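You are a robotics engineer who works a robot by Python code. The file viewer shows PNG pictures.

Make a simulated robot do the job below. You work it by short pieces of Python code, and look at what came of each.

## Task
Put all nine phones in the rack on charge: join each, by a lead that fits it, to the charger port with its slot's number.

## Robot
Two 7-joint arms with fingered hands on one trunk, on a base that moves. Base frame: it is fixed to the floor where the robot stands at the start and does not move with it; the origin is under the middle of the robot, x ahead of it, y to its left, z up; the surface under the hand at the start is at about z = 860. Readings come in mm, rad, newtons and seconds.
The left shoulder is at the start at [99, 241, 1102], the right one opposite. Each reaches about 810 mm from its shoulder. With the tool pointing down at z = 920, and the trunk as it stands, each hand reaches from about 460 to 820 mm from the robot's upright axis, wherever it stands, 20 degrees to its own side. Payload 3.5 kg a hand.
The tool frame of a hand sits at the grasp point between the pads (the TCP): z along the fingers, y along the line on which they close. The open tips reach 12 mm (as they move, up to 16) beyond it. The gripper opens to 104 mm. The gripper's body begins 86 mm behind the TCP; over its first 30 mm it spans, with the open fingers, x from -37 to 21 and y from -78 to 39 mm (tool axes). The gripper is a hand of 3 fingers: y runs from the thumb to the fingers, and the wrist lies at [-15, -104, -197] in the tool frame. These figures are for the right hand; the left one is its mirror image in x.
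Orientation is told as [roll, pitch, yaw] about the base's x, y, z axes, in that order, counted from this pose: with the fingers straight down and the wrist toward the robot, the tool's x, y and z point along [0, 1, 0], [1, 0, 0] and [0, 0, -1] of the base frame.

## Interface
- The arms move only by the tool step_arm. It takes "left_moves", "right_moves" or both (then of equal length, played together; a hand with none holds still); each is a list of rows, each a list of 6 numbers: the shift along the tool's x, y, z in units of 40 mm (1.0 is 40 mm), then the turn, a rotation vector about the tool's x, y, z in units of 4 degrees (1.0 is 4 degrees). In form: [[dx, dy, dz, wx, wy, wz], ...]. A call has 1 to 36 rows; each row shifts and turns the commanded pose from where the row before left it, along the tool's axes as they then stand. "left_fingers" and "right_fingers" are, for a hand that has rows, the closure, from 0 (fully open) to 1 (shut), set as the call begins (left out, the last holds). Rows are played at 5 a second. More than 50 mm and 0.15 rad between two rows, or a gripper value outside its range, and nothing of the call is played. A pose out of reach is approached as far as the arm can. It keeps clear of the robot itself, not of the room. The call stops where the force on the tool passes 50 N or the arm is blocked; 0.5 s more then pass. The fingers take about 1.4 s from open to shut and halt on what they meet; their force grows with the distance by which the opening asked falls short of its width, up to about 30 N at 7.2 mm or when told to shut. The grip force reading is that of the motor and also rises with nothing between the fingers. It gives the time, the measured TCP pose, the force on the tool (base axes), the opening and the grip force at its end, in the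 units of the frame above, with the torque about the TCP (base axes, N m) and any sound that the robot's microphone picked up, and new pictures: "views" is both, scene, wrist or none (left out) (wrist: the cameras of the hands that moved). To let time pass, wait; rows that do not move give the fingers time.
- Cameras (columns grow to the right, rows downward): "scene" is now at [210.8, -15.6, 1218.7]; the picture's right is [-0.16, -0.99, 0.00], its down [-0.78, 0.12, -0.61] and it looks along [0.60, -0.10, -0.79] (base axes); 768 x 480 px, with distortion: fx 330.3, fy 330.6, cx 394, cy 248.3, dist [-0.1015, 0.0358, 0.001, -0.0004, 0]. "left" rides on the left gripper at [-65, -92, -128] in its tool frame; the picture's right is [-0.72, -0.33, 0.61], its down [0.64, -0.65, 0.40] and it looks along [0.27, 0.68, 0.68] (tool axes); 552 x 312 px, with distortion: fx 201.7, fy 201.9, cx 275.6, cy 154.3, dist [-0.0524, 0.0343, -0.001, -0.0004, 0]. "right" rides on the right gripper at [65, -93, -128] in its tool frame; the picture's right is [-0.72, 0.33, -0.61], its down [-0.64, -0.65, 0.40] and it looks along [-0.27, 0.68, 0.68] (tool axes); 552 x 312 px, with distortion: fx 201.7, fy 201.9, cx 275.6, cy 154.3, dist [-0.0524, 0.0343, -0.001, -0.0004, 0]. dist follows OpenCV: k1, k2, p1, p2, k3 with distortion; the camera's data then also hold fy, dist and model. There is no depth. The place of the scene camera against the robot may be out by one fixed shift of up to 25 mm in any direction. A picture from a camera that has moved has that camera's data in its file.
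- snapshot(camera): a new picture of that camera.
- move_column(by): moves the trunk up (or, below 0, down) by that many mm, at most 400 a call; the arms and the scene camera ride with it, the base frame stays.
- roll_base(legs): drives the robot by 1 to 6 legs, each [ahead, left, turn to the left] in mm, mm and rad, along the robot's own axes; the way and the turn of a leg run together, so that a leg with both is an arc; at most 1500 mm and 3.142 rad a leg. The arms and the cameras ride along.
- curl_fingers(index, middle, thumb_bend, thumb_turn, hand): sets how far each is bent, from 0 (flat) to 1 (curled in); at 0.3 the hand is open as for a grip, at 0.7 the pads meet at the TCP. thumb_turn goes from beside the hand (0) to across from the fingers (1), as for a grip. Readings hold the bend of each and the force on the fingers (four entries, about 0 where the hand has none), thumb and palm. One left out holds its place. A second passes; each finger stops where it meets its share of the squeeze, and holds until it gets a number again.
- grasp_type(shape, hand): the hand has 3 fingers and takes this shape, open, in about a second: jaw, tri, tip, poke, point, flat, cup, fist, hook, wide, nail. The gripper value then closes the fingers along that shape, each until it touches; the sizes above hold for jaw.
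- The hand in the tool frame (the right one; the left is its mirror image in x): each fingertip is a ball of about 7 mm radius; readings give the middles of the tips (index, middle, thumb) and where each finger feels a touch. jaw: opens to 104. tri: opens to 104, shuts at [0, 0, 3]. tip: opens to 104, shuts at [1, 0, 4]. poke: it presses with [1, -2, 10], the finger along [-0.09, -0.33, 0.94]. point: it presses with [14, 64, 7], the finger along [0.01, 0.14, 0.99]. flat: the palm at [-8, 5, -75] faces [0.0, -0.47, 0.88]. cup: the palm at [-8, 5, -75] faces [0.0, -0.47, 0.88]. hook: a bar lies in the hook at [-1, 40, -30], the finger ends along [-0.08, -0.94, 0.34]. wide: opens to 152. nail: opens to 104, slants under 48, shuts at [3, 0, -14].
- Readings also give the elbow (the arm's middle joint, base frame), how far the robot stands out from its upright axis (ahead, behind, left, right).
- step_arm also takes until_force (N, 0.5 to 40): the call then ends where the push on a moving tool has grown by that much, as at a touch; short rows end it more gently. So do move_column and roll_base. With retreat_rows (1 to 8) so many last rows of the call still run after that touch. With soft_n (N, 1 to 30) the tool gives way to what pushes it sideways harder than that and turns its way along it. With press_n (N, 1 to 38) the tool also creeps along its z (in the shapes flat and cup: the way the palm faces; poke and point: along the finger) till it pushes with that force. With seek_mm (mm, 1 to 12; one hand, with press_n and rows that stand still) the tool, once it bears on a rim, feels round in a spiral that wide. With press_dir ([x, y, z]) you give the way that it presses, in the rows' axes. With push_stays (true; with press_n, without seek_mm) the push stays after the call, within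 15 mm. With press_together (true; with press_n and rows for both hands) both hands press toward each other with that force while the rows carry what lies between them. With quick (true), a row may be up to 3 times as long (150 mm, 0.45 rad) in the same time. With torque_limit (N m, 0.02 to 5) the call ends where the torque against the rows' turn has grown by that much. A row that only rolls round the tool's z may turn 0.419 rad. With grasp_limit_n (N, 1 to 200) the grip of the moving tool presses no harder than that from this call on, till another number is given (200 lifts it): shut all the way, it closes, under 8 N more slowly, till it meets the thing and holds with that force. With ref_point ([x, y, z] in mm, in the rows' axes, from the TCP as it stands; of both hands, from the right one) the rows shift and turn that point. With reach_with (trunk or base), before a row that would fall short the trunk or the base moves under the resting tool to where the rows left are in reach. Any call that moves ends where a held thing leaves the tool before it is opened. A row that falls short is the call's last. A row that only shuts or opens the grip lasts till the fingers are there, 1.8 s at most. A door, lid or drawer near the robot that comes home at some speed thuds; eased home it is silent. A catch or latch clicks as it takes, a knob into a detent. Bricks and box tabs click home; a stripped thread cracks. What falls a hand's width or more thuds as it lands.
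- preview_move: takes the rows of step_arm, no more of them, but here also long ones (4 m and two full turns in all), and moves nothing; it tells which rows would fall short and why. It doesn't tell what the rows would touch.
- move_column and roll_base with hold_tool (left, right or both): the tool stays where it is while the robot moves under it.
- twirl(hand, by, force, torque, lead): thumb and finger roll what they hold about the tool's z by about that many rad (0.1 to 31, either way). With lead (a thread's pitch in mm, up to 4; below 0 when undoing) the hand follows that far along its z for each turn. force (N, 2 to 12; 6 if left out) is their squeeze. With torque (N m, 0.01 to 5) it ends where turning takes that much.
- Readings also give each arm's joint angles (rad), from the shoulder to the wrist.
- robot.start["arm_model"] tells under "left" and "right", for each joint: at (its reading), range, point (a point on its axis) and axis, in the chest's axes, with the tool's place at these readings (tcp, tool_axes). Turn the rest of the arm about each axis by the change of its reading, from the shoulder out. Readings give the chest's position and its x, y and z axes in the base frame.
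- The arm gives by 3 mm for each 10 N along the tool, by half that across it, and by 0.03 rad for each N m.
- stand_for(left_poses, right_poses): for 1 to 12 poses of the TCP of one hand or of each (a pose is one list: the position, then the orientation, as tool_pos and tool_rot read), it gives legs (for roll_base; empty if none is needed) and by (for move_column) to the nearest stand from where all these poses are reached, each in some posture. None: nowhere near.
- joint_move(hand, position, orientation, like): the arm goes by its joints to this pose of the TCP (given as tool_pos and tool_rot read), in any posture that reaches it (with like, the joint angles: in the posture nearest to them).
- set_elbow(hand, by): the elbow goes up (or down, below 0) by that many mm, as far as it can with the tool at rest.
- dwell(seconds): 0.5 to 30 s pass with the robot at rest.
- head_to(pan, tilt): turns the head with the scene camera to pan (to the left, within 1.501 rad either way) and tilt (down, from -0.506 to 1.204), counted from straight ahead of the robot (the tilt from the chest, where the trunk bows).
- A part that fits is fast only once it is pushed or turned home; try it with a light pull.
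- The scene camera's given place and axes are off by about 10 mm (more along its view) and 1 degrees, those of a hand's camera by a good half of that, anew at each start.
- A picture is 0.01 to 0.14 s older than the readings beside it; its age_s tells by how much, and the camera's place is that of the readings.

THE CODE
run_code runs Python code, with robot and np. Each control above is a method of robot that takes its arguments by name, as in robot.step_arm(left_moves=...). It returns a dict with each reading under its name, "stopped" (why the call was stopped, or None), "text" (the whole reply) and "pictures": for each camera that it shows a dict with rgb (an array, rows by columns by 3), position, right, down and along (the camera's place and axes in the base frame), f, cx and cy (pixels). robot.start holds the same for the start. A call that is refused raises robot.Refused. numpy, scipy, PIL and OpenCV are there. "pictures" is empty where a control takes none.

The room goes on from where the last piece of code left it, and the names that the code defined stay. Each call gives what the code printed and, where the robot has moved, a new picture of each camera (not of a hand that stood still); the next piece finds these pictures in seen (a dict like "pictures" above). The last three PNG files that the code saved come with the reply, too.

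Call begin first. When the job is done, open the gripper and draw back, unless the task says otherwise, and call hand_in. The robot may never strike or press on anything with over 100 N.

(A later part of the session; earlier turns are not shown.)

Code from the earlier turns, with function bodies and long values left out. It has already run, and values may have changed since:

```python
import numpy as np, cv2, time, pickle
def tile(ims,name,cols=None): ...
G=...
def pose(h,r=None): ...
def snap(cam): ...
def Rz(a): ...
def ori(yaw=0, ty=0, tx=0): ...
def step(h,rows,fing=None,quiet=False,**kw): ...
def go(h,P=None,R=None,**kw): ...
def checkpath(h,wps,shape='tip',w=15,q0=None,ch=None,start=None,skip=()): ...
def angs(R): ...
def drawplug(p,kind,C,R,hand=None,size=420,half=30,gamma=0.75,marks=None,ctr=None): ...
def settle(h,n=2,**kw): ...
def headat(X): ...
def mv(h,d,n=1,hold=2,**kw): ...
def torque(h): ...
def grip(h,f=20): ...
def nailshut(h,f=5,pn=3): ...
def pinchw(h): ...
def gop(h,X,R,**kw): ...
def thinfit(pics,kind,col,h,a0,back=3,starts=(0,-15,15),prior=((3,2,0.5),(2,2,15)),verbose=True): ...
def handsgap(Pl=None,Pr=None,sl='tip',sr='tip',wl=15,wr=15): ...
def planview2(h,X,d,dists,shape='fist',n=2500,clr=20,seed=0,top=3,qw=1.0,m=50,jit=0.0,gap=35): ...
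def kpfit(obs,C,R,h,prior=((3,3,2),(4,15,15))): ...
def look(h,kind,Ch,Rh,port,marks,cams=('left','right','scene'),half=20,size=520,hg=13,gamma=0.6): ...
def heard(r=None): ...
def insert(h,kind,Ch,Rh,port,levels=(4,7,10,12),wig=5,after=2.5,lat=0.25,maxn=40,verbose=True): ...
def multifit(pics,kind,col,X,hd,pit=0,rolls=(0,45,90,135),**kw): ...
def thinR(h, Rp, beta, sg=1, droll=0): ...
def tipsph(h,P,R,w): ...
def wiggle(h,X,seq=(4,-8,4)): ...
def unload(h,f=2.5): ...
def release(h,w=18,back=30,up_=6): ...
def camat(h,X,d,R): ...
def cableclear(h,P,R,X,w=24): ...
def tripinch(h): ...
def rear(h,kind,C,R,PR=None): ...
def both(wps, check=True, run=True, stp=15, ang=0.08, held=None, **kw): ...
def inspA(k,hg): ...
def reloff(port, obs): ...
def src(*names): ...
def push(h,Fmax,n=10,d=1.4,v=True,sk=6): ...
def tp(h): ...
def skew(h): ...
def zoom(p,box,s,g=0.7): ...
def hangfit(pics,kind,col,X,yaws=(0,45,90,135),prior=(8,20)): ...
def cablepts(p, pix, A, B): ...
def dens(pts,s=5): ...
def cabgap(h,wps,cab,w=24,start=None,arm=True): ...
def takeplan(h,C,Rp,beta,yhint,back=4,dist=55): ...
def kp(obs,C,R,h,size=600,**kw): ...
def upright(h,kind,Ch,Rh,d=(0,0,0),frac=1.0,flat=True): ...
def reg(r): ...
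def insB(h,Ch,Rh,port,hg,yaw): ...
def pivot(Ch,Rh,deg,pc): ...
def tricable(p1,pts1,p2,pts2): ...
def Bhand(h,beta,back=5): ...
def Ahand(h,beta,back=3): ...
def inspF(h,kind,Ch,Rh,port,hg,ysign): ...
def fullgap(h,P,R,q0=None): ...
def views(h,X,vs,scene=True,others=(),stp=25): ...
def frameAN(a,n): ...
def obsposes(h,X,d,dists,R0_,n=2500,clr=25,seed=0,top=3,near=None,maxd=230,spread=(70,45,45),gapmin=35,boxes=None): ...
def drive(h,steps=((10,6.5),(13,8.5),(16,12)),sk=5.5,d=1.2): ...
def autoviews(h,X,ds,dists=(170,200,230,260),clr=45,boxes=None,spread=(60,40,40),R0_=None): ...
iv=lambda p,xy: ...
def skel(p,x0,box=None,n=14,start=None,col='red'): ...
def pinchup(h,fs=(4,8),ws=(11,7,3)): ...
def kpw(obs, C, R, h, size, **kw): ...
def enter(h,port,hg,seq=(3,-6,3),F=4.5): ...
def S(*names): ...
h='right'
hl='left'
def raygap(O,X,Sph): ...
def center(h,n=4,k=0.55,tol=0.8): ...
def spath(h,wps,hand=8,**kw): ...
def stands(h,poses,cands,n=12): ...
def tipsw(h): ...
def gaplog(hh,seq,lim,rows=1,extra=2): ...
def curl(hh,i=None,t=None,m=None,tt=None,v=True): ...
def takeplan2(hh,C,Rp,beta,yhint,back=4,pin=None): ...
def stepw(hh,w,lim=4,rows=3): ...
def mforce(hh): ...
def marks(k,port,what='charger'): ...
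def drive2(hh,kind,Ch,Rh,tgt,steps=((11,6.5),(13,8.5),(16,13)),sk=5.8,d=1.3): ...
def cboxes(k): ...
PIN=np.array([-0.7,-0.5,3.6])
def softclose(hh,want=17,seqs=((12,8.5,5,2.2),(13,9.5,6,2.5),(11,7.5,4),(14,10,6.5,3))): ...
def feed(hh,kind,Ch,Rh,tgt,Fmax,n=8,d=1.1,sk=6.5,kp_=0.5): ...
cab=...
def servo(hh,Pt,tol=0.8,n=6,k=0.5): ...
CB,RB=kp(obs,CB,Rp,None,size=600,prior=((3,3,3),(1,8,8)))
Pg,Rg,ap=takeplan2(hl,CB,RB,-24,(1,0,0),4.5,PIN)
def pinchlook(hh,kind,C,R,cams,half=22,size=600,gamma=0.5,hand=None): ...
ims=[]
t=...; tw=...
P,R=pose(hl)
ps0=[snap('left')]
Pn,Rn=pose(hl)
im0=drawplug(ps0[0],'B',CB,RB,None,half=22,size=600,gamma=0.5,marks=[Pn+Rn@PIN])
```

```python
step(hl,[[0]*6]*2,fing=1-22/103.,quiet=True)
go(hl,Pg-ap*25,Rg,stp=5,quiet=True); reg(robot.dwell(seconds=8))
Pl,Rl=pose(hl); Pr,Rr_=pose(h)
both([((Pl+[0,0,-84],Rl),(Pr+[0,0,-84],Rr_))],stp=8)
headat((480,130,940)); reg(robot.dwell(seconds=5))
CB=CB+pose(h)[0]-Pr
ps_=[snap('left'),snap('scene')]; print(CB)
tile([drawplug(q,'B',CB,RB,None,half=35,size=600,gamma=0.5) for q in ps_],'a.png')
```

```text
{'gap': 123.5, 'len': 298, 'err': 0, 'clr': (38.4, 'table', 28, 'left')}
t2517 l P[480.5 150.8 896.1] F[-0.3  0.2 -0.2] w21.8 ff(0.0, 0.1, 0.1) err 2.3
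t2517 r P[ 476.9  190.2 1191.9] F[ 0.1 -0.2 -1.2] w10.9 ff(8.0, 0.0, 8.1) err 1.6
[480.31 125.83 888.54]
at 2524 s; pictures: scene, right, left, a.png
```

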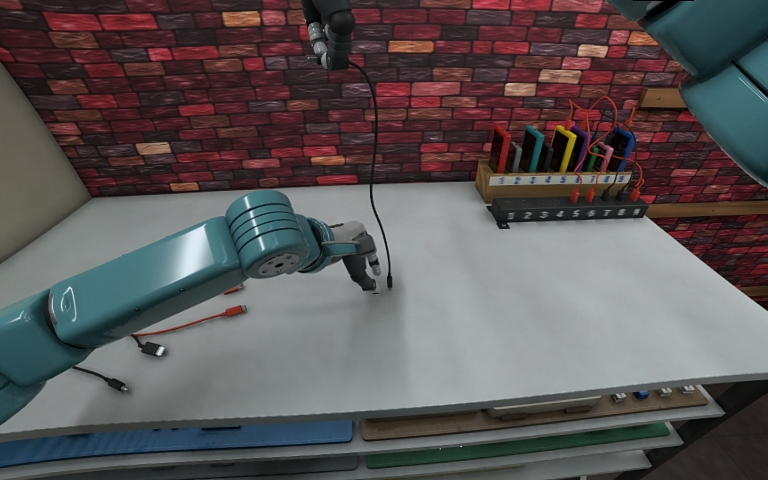

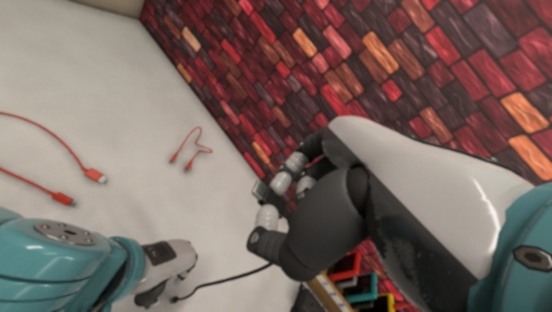

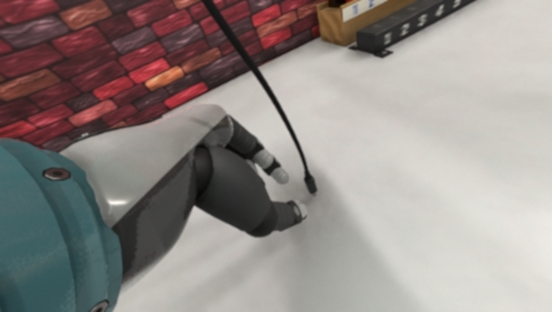

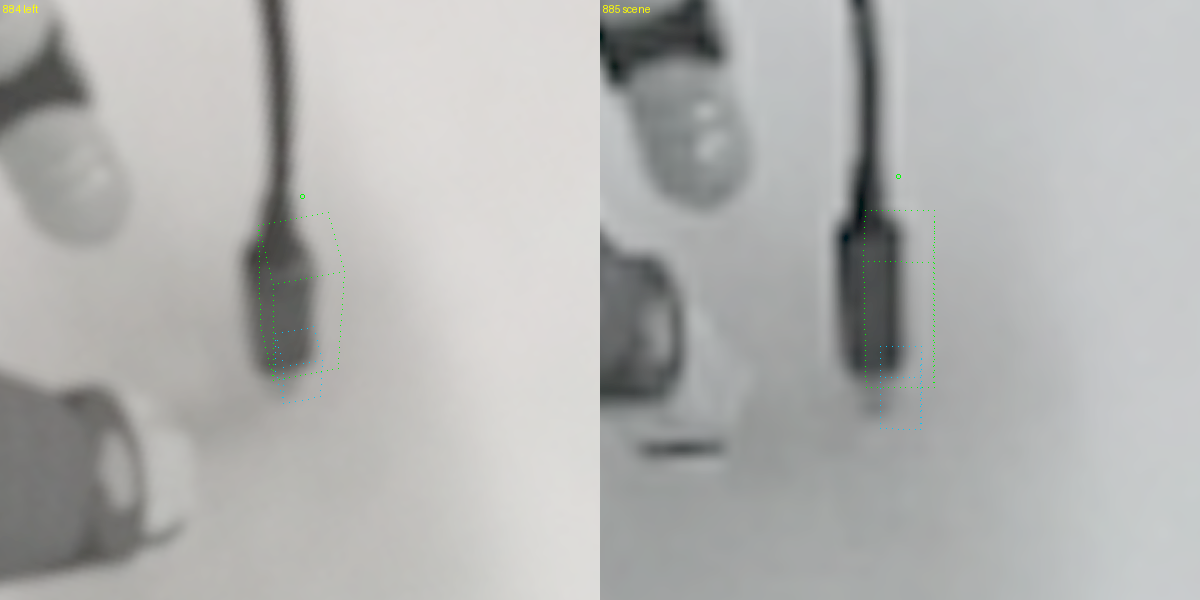

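```python
Pr,Rr_=pose(h)
for i in range(4): mv(h,(0,0,-2.1),hold=1)
settle(h,4); print(pose(h)[0]-Pr); CB=CB+[-0.5,3,-7.5]
go(hl,pose(hl)[0]+[0,2,-7],stp=4); reg(robot.dwell(seconds=2))
ps_=[snap('left'),snap('scene')]
tile([drawplug(q,'B',CB,RB,None,half=30,size=600,gamma=0.5) for q in ps_],'a.png')
```

```text
[ 0.2  -0.36 -7.2 ]
t2528 l P[479.1 155.1 889.3] F[ 0.3 -0.6 -0.3] w21.8 ff(0.0, 0.1, 0.1) err 2.5 mm 0.0 deg
at 2531 s; pictures: scene, right, left, a.png
```

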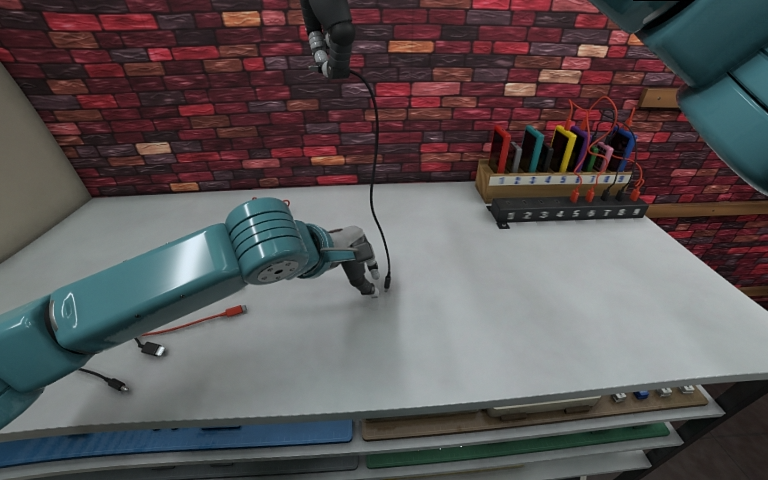

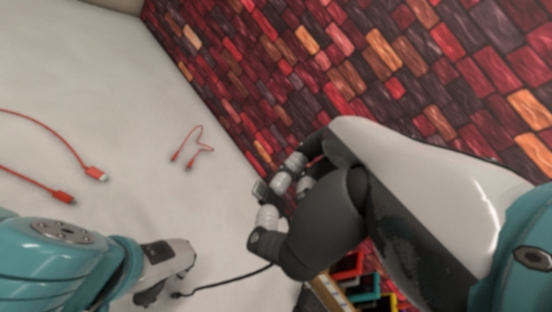

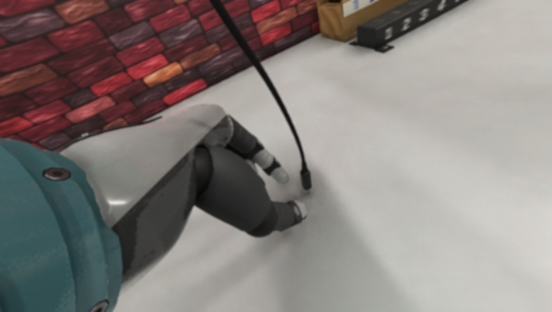

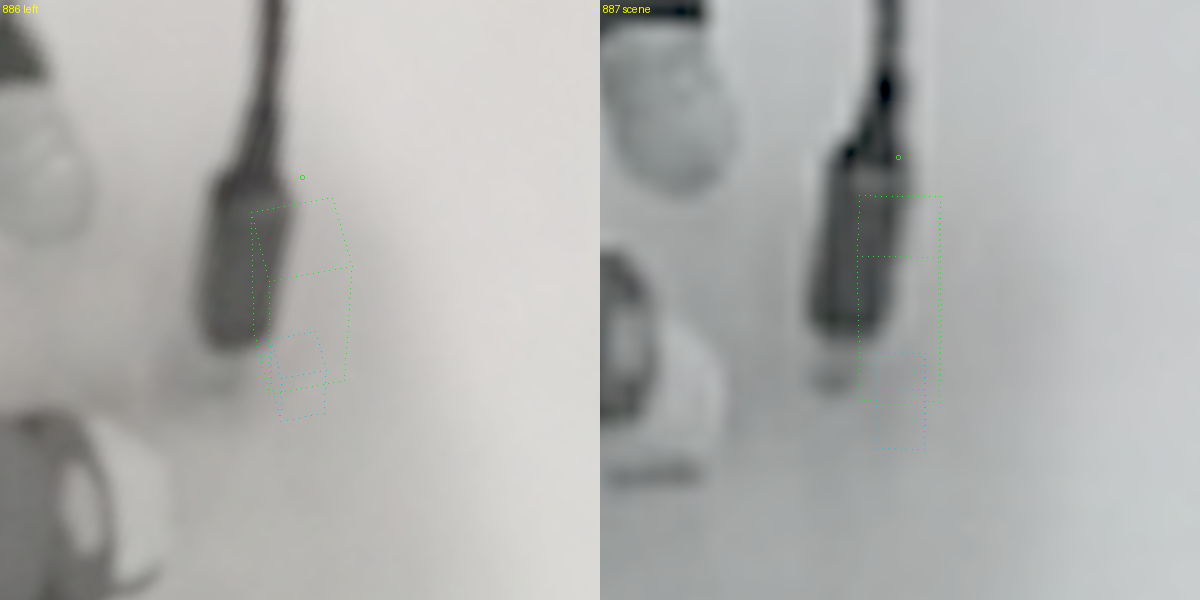

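```python
X=CB+[4,4,0]
pv=views(hl,X,[((-20,100,135),ori(-50,0,10))],scene=False) if False else None
res=obsposes(hl,X,(-0.15,0.75,0.65),(170,200,230),ori(-45,-10,0),clr=20,top=3,n=1500,spread=(30,25,25))
_,_,Po_,Ro_=res[0]
cabn=cab[1:,:3]+[0,0,-91]
wps=[(pose(hl)[0]+[0,30,15],pose(hl)[1]),(Po_,Ro_)]
print(cabgap(hl,wps,cabn)); spath(hl,wps,stp=15); settle(hl,3)
pp=ps_+[snap('left')]
tile([drawplug(q,'B',CB,RB,None,half=30,size=600,gamma=0.5) for q in pp],'a.png')
```

```text
216 170 [608. 200. 914.] [-50.  10. -24.]
217 170 [608. 202. 914.] [-51.  10. -23.]
223 170 [600. 181. 918.] [-59.  12. -24.]
[(41.4, 6), (61.5, 7)]
t2534 l P[608.6 200.5 915.8] F[-0.2 -0.2 -0.5] w21.7 ff(0.0, 0.0, 0.0) err 1.9 mm 0.2 deg
at 2534 s; pictures: scene, left, a.png
```

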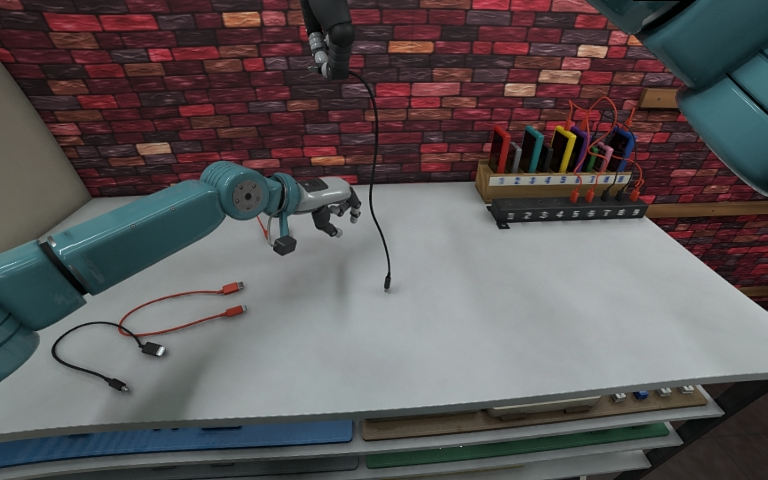

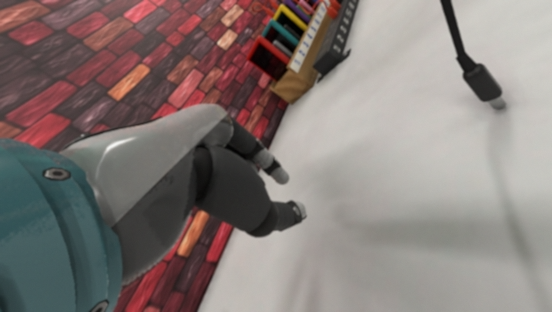

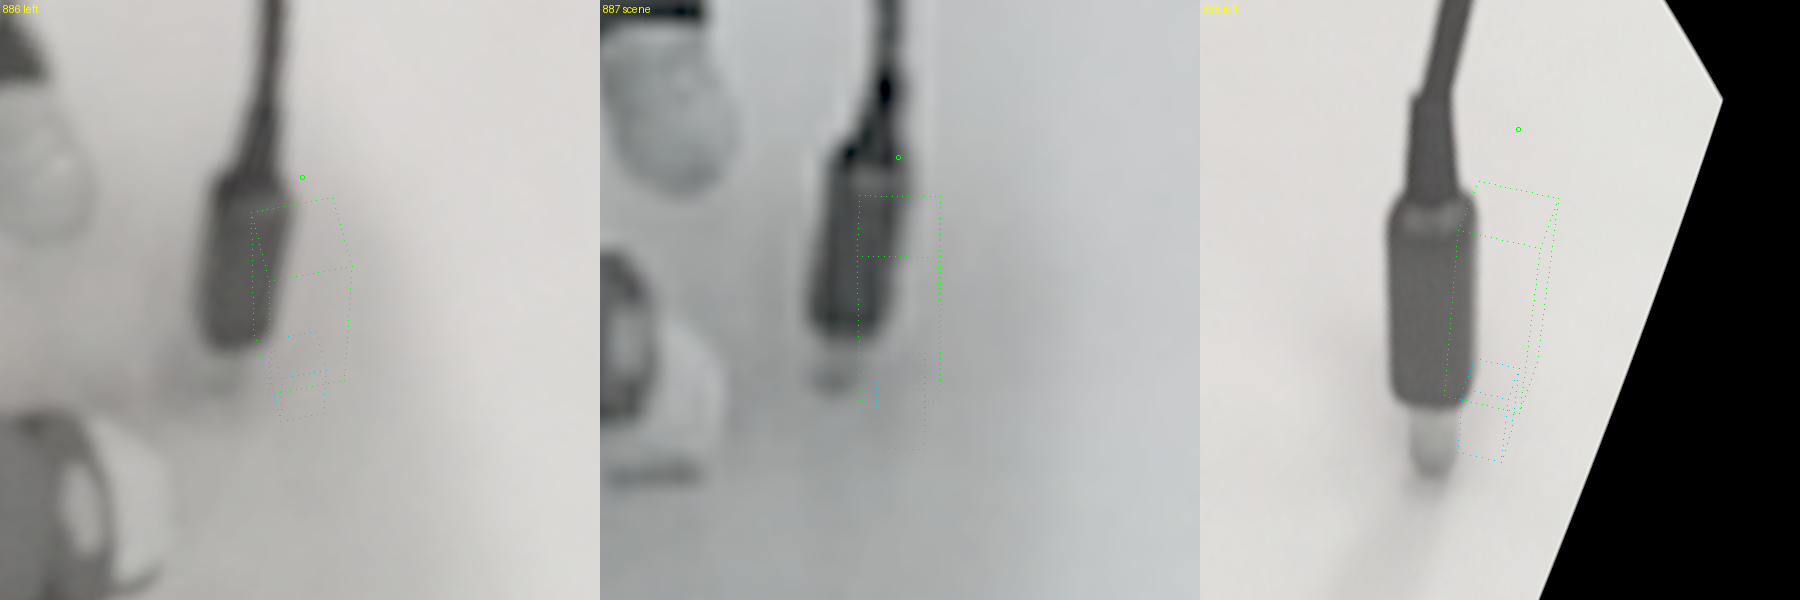

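```python
a,b,c=pp
obs=[(a,(253,200),(-11,0,0)),(a,(266,105),(-22,0,0)),(a,(233,322),(11,0,0)),(a,(218,378),(20,0,0)),
(b,(830,380),(20,0,0)),(b,(872,165),(-11,0,0)),(b,(885,72),(-22,0,0)),(b,(843,320),(11,0,0)),
(c,(1432,462),(20,0,0)),(c,(1432,392),(11,0,0)),(c,(1432,210),(-11,0,0)),(c,(1432,97),(-22,0,0))]
print(np.degrees(np.arctan2(*(c['position']-CB)[[1,0]])))
CB,RB=kp(obs,CB,frameAN([0,0,-1.],Rz(-2)@[1.,0,0]),None,size=600,prior=((6,6,6),(1,20,20)))
print('tip',CB+RB[:,0]*20.5)
Pg,Rg,ap=takeplan2(hl,CB,RB,-24,(1,0,0),4.5,PIN); print(Pg,angs(Rg),ap)
print(cabgap(hl,[(Pg-ap*60+[0,0,15],Rg),(Pg-ap*20,Rg),(Pg,Rg)],cabn+[4,2,0]),checkpath(hl,[(Pg-ap*60+[0,0,15],Rg),(Pg,Rg)]))
tile([drawplug(q,'B',CB,RB,None,half=25,size=600,gamma=0.5) for q in pp],'a.png')
```

```text
98.75854183869475
kp change [-2.1  4.4  5.7  0.  -0.1  7.7] rms 0.29 C [485.7 133.  883.1] a [0.006, 0.133, -0.991]
tip [485.77 135.73 862.81]
[486.18 134.07 890.84] [ -2.02 -16.34  -0.06] [-0.03 -1.    0.  ]
[(54.8, 15), (20.4, 8), (1.0, 8)] {'hand': (30.8, 'table', 28), 'arm': (136.8, 'table', 6), 'err': np.float64(0.2), 'jump': np.float64(0.39), 'q': array([ 1.58,  0.31, -1.39,  1.62,  0.83, -1.25,  1.39])}
at 2534 s; pictures: a.png
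```

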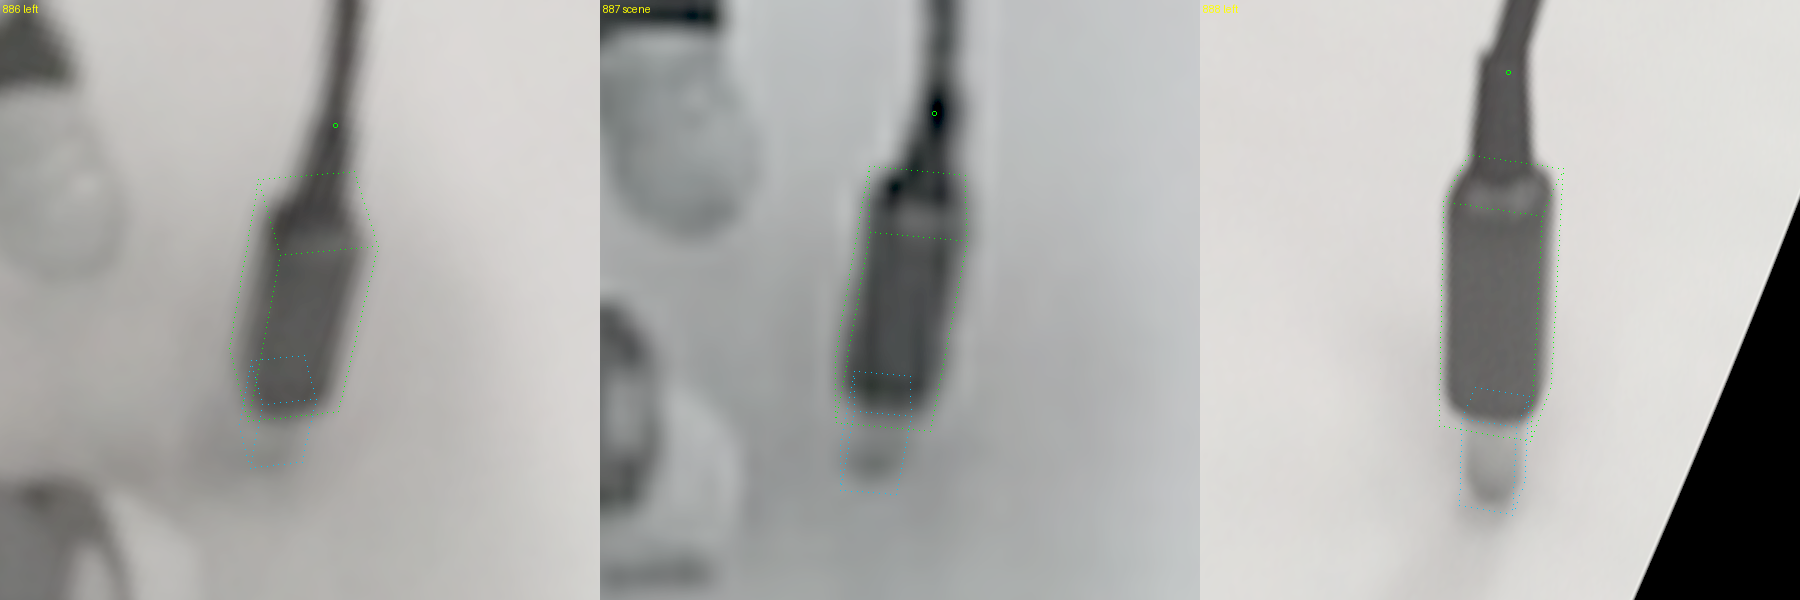

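```python
Pr,Rr_=pose(h); piv=np.array([483,130,Pr[2]])
wps=[(Pr+[0,0,14],Rr_)]+[(piv+Rz(a)@(Pr-piv)+[0,0,14],Rz(a)@Rr_) for a in (30,60,90)]
print(checkpath(h,wps),[fullgap(h,*w) for w in wps])
spath(hl,[((590,240,930),None)],stp=15)
spath(h,wps,stp=5,ang=0.05); tp(h); reg(robot.dwell(seconds=8))
ps_=[snap('left'),snap('scene')]
tile([drawplug(q,None,CB+[0,0,12],RB,None,half=45,size=600,gamma=0.5,marks=[CB+[0,0,12]]) for q in ps_],'a.png')
```

```text
{'hand': (339.3, 'table', 36), 'arm': (262.8, 'table', 4), 'err': np.float64(0.4), 'jump': np.float64(0.19), 'q': array([ 2.1 ,  0.06, -0.8 ,  0.59,  1.92, -1.93, -0.97])} [(145.9, np.float64(0.0)), (150.2, np.float64(0.1)), (170.5, np.float64(0.0)), (198.4, np.float64(0.3))]
t2536 l P[591.  240.7 929.3] F[ 0.6 -0.3  0.1] w21.7 ff(0.1, 0.0, 0.1) err 1.4 mm 0.0 deg
t2543 r P[ 423.1  123.3 1198.6] F[ 0.7 -0.3  0.1] w10.7 ff(7.6, 0.1, 7.9) err 0.8 mm 0.2 deg
right nail [0.74, 1.0, 0.5, 1.0] [[2.5, 12.1, -13.9], [-7.9, -2.4, -57.8], [2.8, -14.5, -14.6]] 10.7 [7.6, 7.9] [[2.8, 7.0, -13.6], None, [2.8, -9.0, -13.6]]
at 2552 s; pictures: scene, right, left, a.png
```

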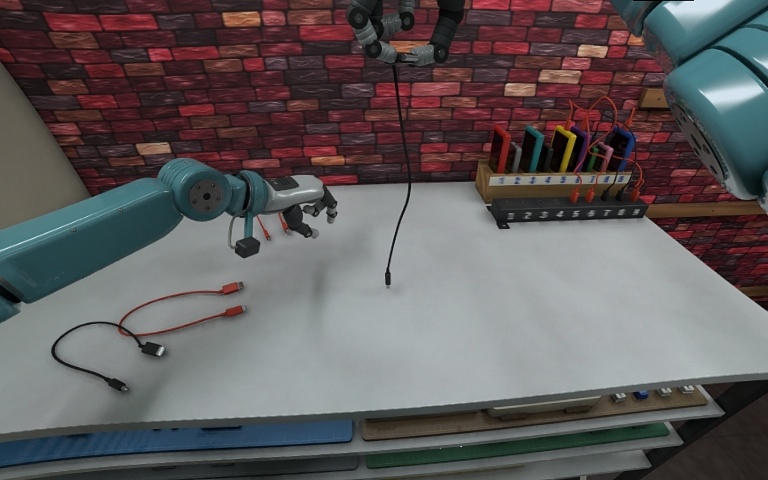

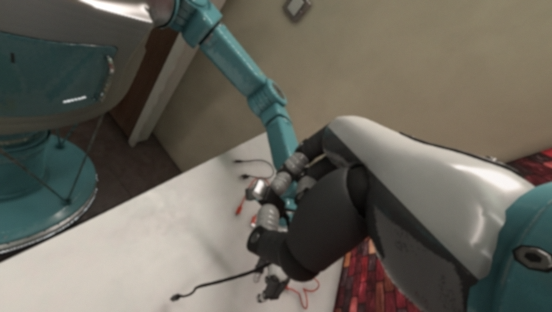

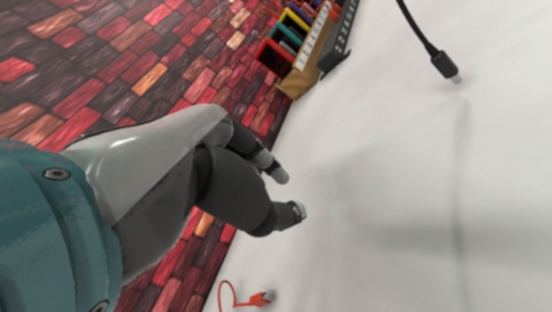

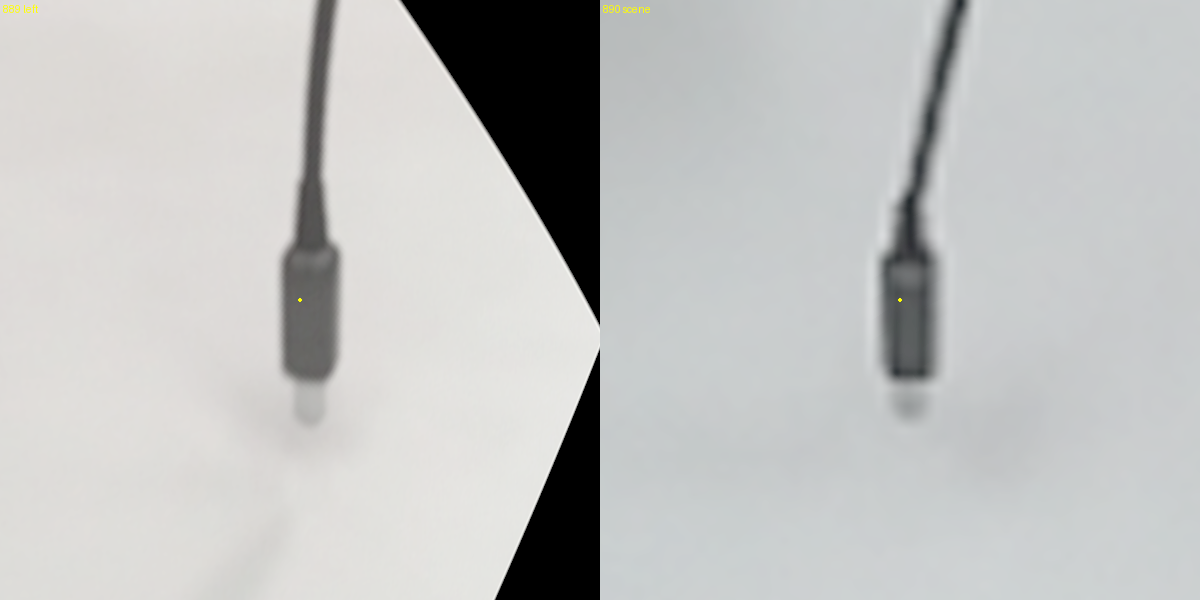

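```python
Pr,Rr_=pose(h)
for i in range(6): mv(h,(0,0,-2.0),hold=1)
settle(h,4); print(pose(h)[0]-Pr); reg(robot.dwell(seconds=2))
X=np.array([484,131.5,882.5])
ps_=[snap('left'),snap('scene')]
tile([drawplug(q,None,X,RB,None,half=30,size=600,gamma=0.5,marks=[X]) for q in ps_],'a.png')
```

```text
[ -0.2    0.36 -11.5 ]
at 2559 s; pictures: scene, right, a.png
```

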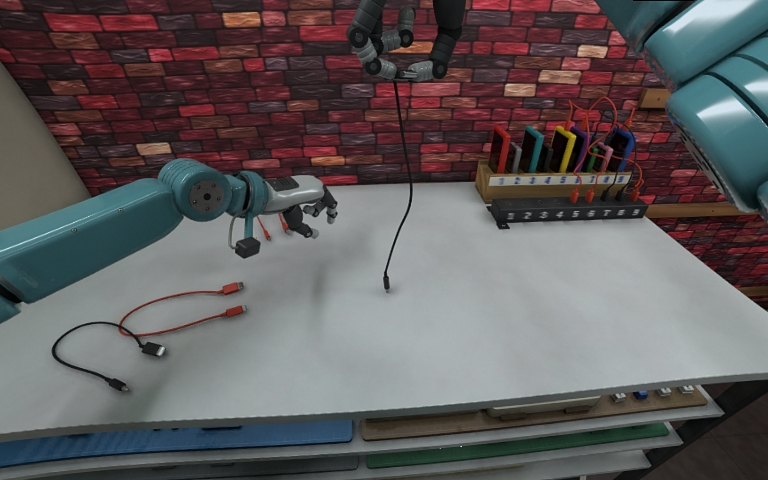

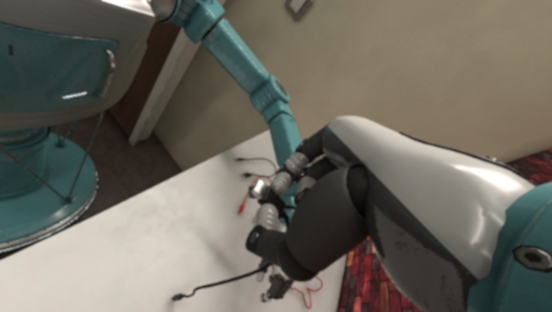

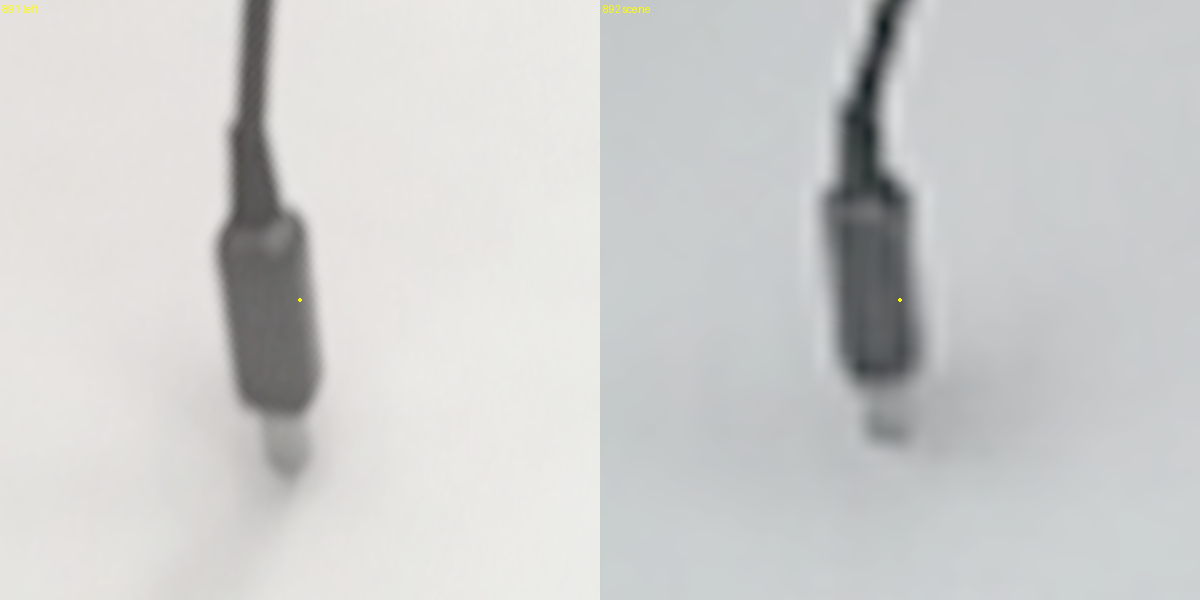

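```python
a,b=ps_
obs=[(a,(289,462),(20,0,0)),(a,(279,393),(11,0,0)),(a,(259,228),(-11,0,0)),(a,(245,127),(-22,0,0)),
(b,(888,428),(20,0,0)),(b,(882,362),(11,0,0)),(b,(866,200),(-11,0,0)),(b,(856,105),(-22,0,0))]
print(np.degrees(np.arctan2(*(a['position']-X)[[1,0]])))
CB,RB=kp(obs,X,frameAN([0,0,-1.],Rz(-5)@[1.,0,0]),None,size=600,prior=((6,6,6),(1,20,20)))
print('tip',CB+RB[:,0]*20.5)
Pg,Rg,ap=takeplan2(hl,CB,RB,-22,(1,0,0),4.5,PIN); print(Pg,angs(Rg),ap)
wps=[(Pg-ap*70+[0,0,20],Rg),(Pg-ap*18,Rg)]; print(checkpath(hl,wps+[(Pg,Rg)]))
spath(hl,wps[:1],stp=15); spath(hl,wps[1:],stp=7); settle(hl,3)
pp=ps_+[snap('left')]
tile([drawplug(q,'B',CB,RB,None,half=25,size=600,gamma=0.5) for q in pp],'a.png')
```

```text
104.49970463395705
kp change [ 0.   2.8  2.4  0.   3.7 -4.5] rms 0.18 C [486.6 134.  882.5] a [-0.071, -0.072, -0.995]
tip [485.17 132.56 862.08]
[487.84 136.52 889.82] [ -3.3  -26.42   4.15] [-0.22 -0.98  0.  ]
{'hand': (28.3, 'table', 28), 'arm': (138.3, 'table', 6), 'err': np.float64(0.0), 'jump': np.float64(0.25), 'q': array([ 1.58,  0.4 , -1.4 ,  1.59,  1.  , -1.04,  1.33])}
t2561 l P[503.2 204.1 909.7] F[0.2 0.2 0.6] w21.7 ff(0.1, 0.0, 0.0) err 0.8 mm 0.2 deg
t2563 l P[492.7 155.2 891.5] F[-0.2 -0.4  0.1] w21.7 ff(0.0, 0.0, 0.0) err 2.2 mm 0.2 deg
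at 2564 s; pictures: scene, left, a.png
```

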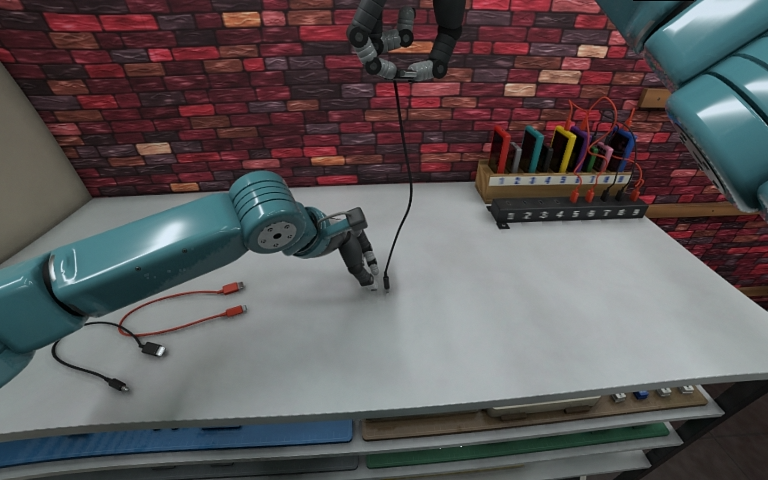

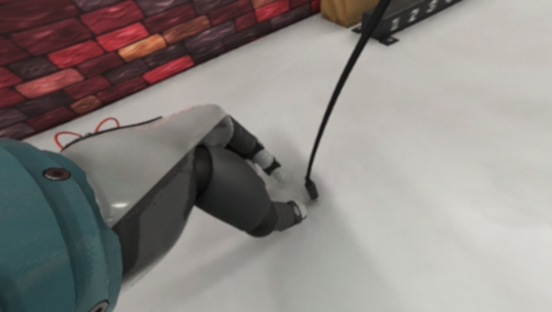

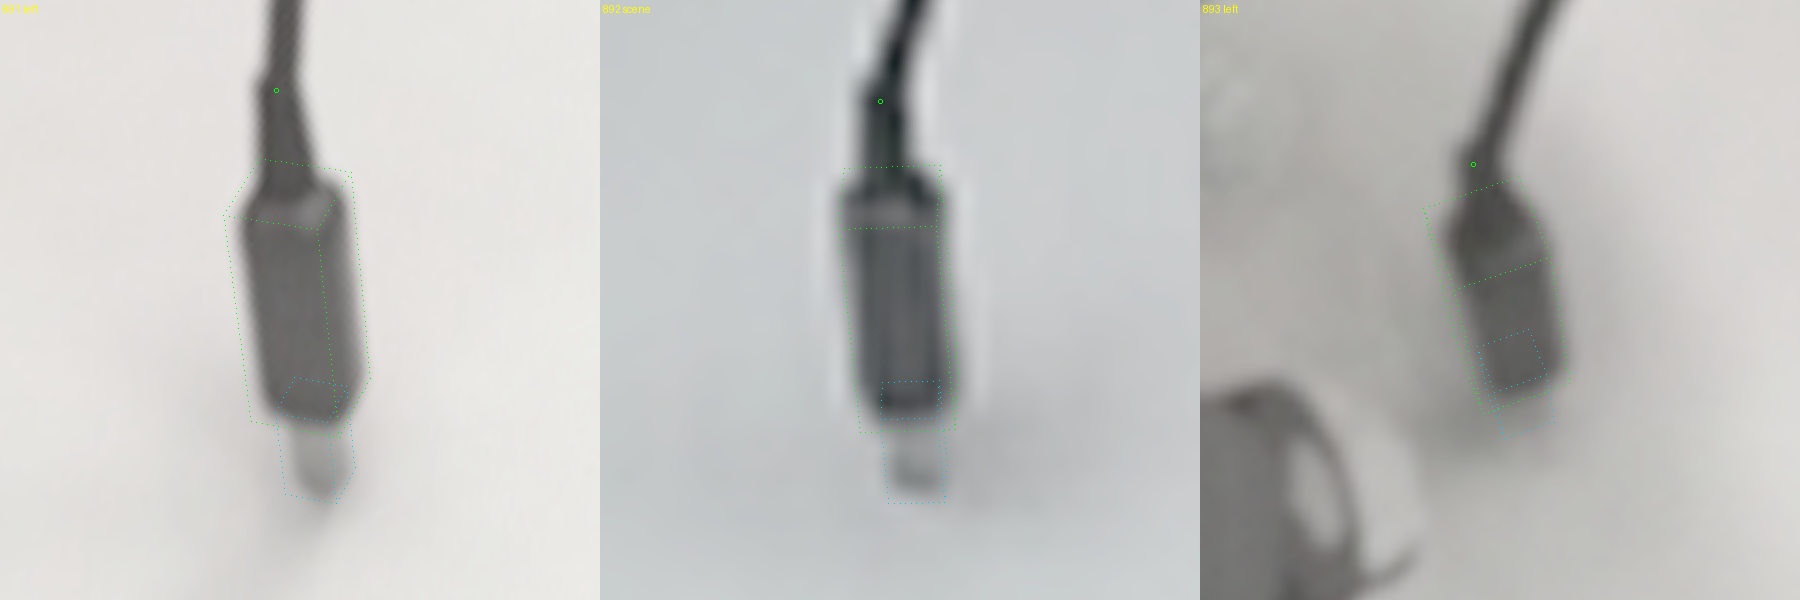

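```python
Pt=Pg+ap*0.3+[0,0,-0.5]
go(hl,Pt,Rg,stp=4); settle(hl,3); servo(hl,Pt,tol=0.6)
stepw(hl,14)
ps_=pinchlook(hl,'B',CB,RB,('left','scene'))
```

```text
t2565 l P[487.3 134.9 888.8] F[ 0.9 -0.1  0. ] w21.7 ff(0.0, 0.1, 0.1) err 1.5 mm 0.3 deg
servo 5 [-1.2 -0.1  0.9]
w 14 gap 28.9 [-1.6 14.5  4.3] [ -0.9 -14.4   3.2] 15.5 [0.0, 0.0] None
[[ -1.6  14.5   4.3]
 [ -0.9 -14.4   3.2]]
at 2573 s; pictures: scene, left, a.png
```

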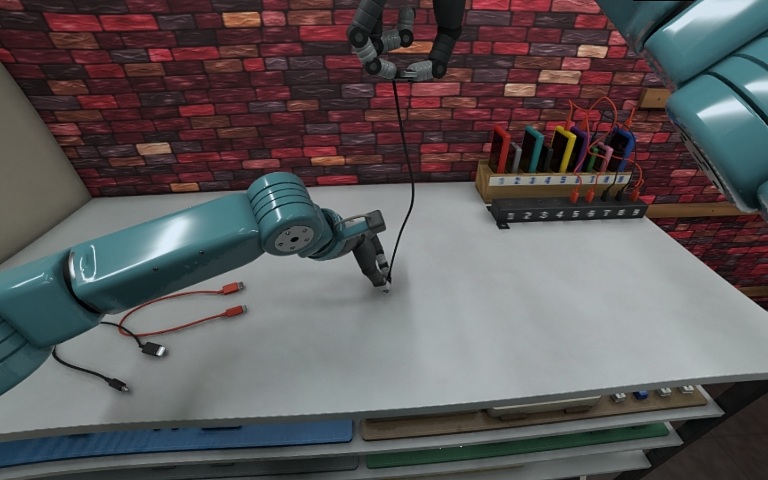

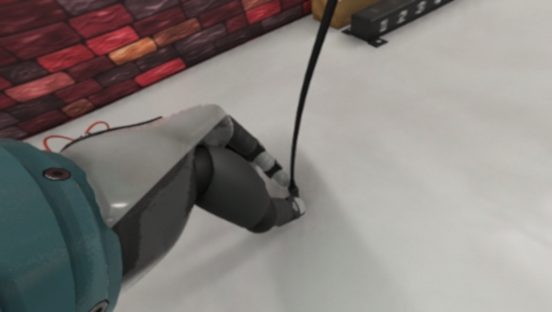

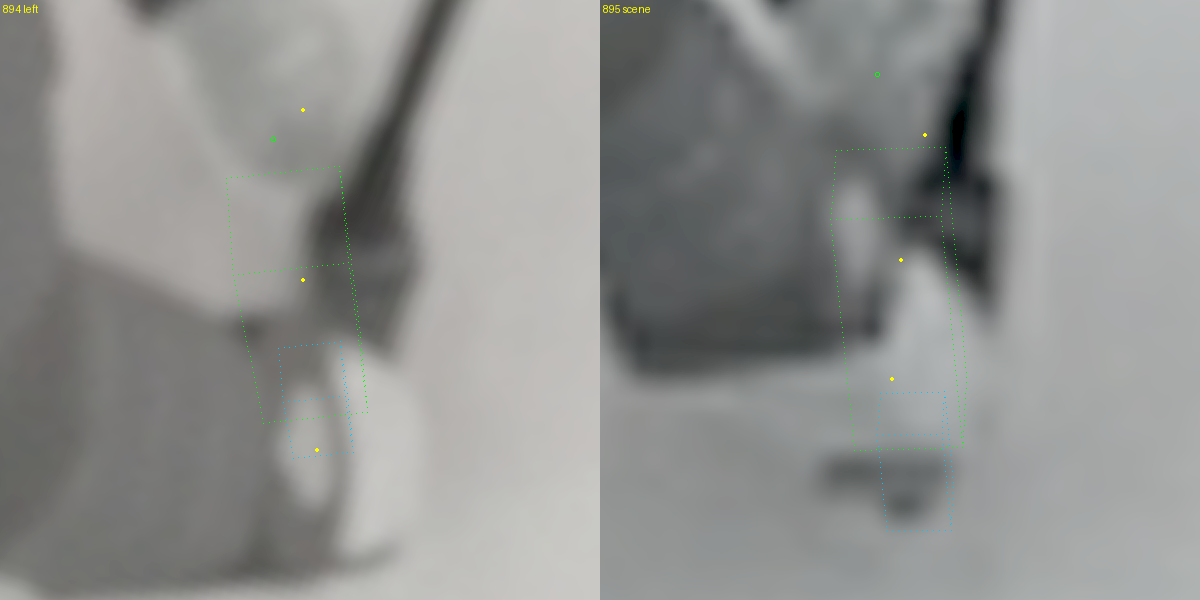

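```python
a,b=ps_
obs=[(a,(362,232),(-11,0,0)),(a,(390,130),(-22,0,0)),(b,(905,505),(20,0,0)),(b,(953,195),(-11,0,0)),(b,(963,95),(-22,0,0))]
C0,R0b=CB,RB
CB,RB=kp(obs,CB,RB,None,size=600,prior=((0.7,4,2),(1,6,20)))
print('tip',CB+RB[:,0]*20.5)
Pg2,Rg2,ap=takeplan2(hl,CB,RB,-25,(1,0,0),4.5,PIN); print(Pg2,angs(Rg2),pose(hl)[0])
ps_=pinchlook(hl,'B',CB,RB,('left','scene'))
```

```text
kp change [ 0.1 -2.8 -0.6  0.  -2.6 10.6] rms 0.32 C [485.8 131.3 882.6] a [-0.01, 0.108, -0.994]
tip [485.56 133.47 862.22]
[486.55 132.55 890.24] [ -4.79 -18.89   1.22] [486.62 136.14 890.2 ]
[[ -1.6  14.5   4.3]
 [ -0.9 -14.4   3.2]]
at 2573 s; pictures: a.png
```

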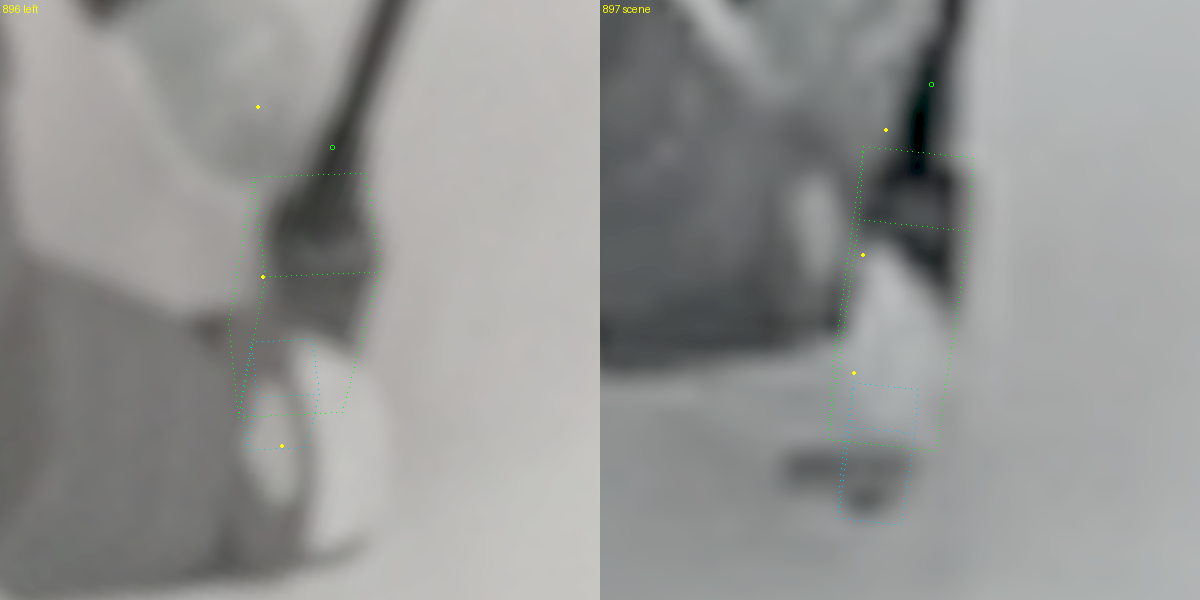

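```python
go(hl,Pg2,Rg2,stp=1.5,ang=0.03); settle(hl,3); servo(hl,Pg2,tol=0.8,k=0.4,n=4)
ps_=pinchlook(hl,'B',CB,RB,('left','scene'))
```

```text
t2574 l P[487.4 131.8 890.7] F[ 0.6 -0.2  0.1] w15.9 ff(0.0, 0.0, 0.0) err 1.2 mm 0.4 deg
servo 2 [-0.1 -0.4  0.1]
[[ -1.6  14.5   4.3]
 [ -0.9 -14.4   3.2]]
at 2577 s; pictures: scene, left, a.png
```

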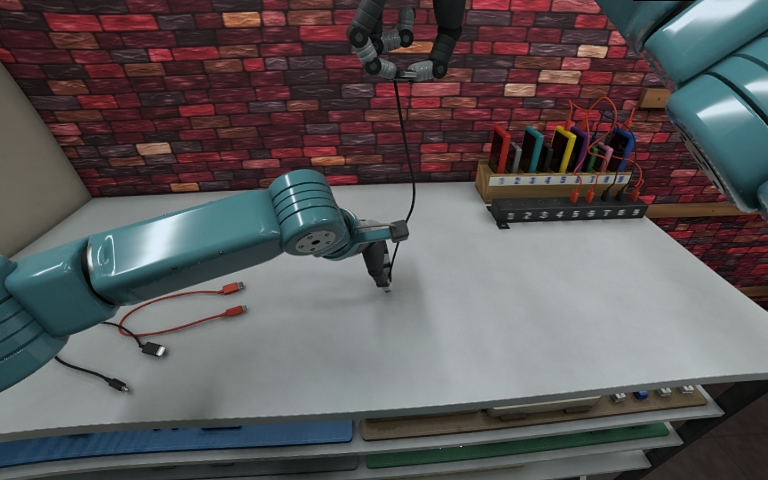

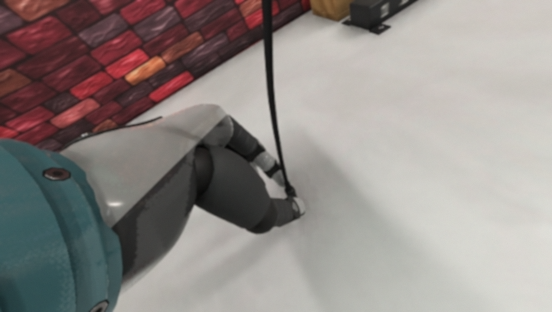

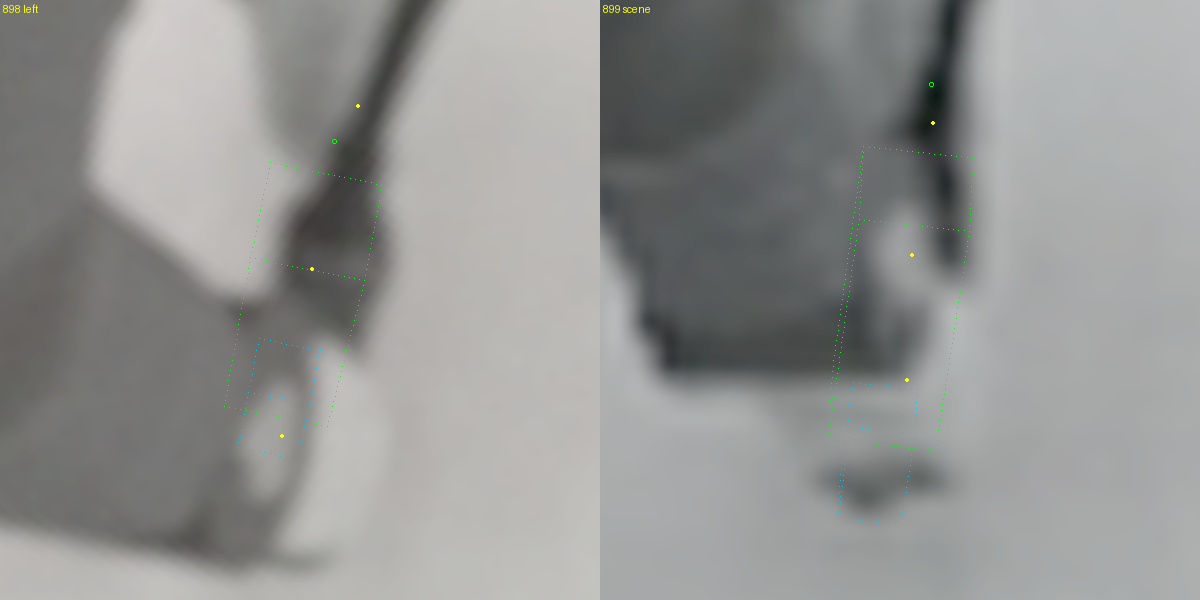

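```python
mv(hl,(0,-0.5,0),hold=2)
stepw(hl,9.5); im0=drawplug(snap('left'),'B',CB,RB,None,half=22,size=500,gamma=0.5)
stepw(hl,5.5); im1=drawplug(snap('left'),'B',CB,RB,None,half=22,size=500,gamma=0.5); tile([im0,im1],'b.png')
ps_=pinchlook(hl,'B',CB,RB,('left','scene'))
```

```text
w 9.5 gap 24.9 [-1.5 12.2  2.8] [ -0.3 -12.7   3. ] 10.6 [0.1, 0.1] None
w 5.5 gap 12.8 [-0.5  7.3  2.6] [ 0.  -5.5  1. ] 8.1 [0.1, 0.0] None
[[-0.5  7.3  2.6]
 [ 0.  -5.5  1. ]]
at 2583 s; pictures: scene, left, b.png, a.png
```

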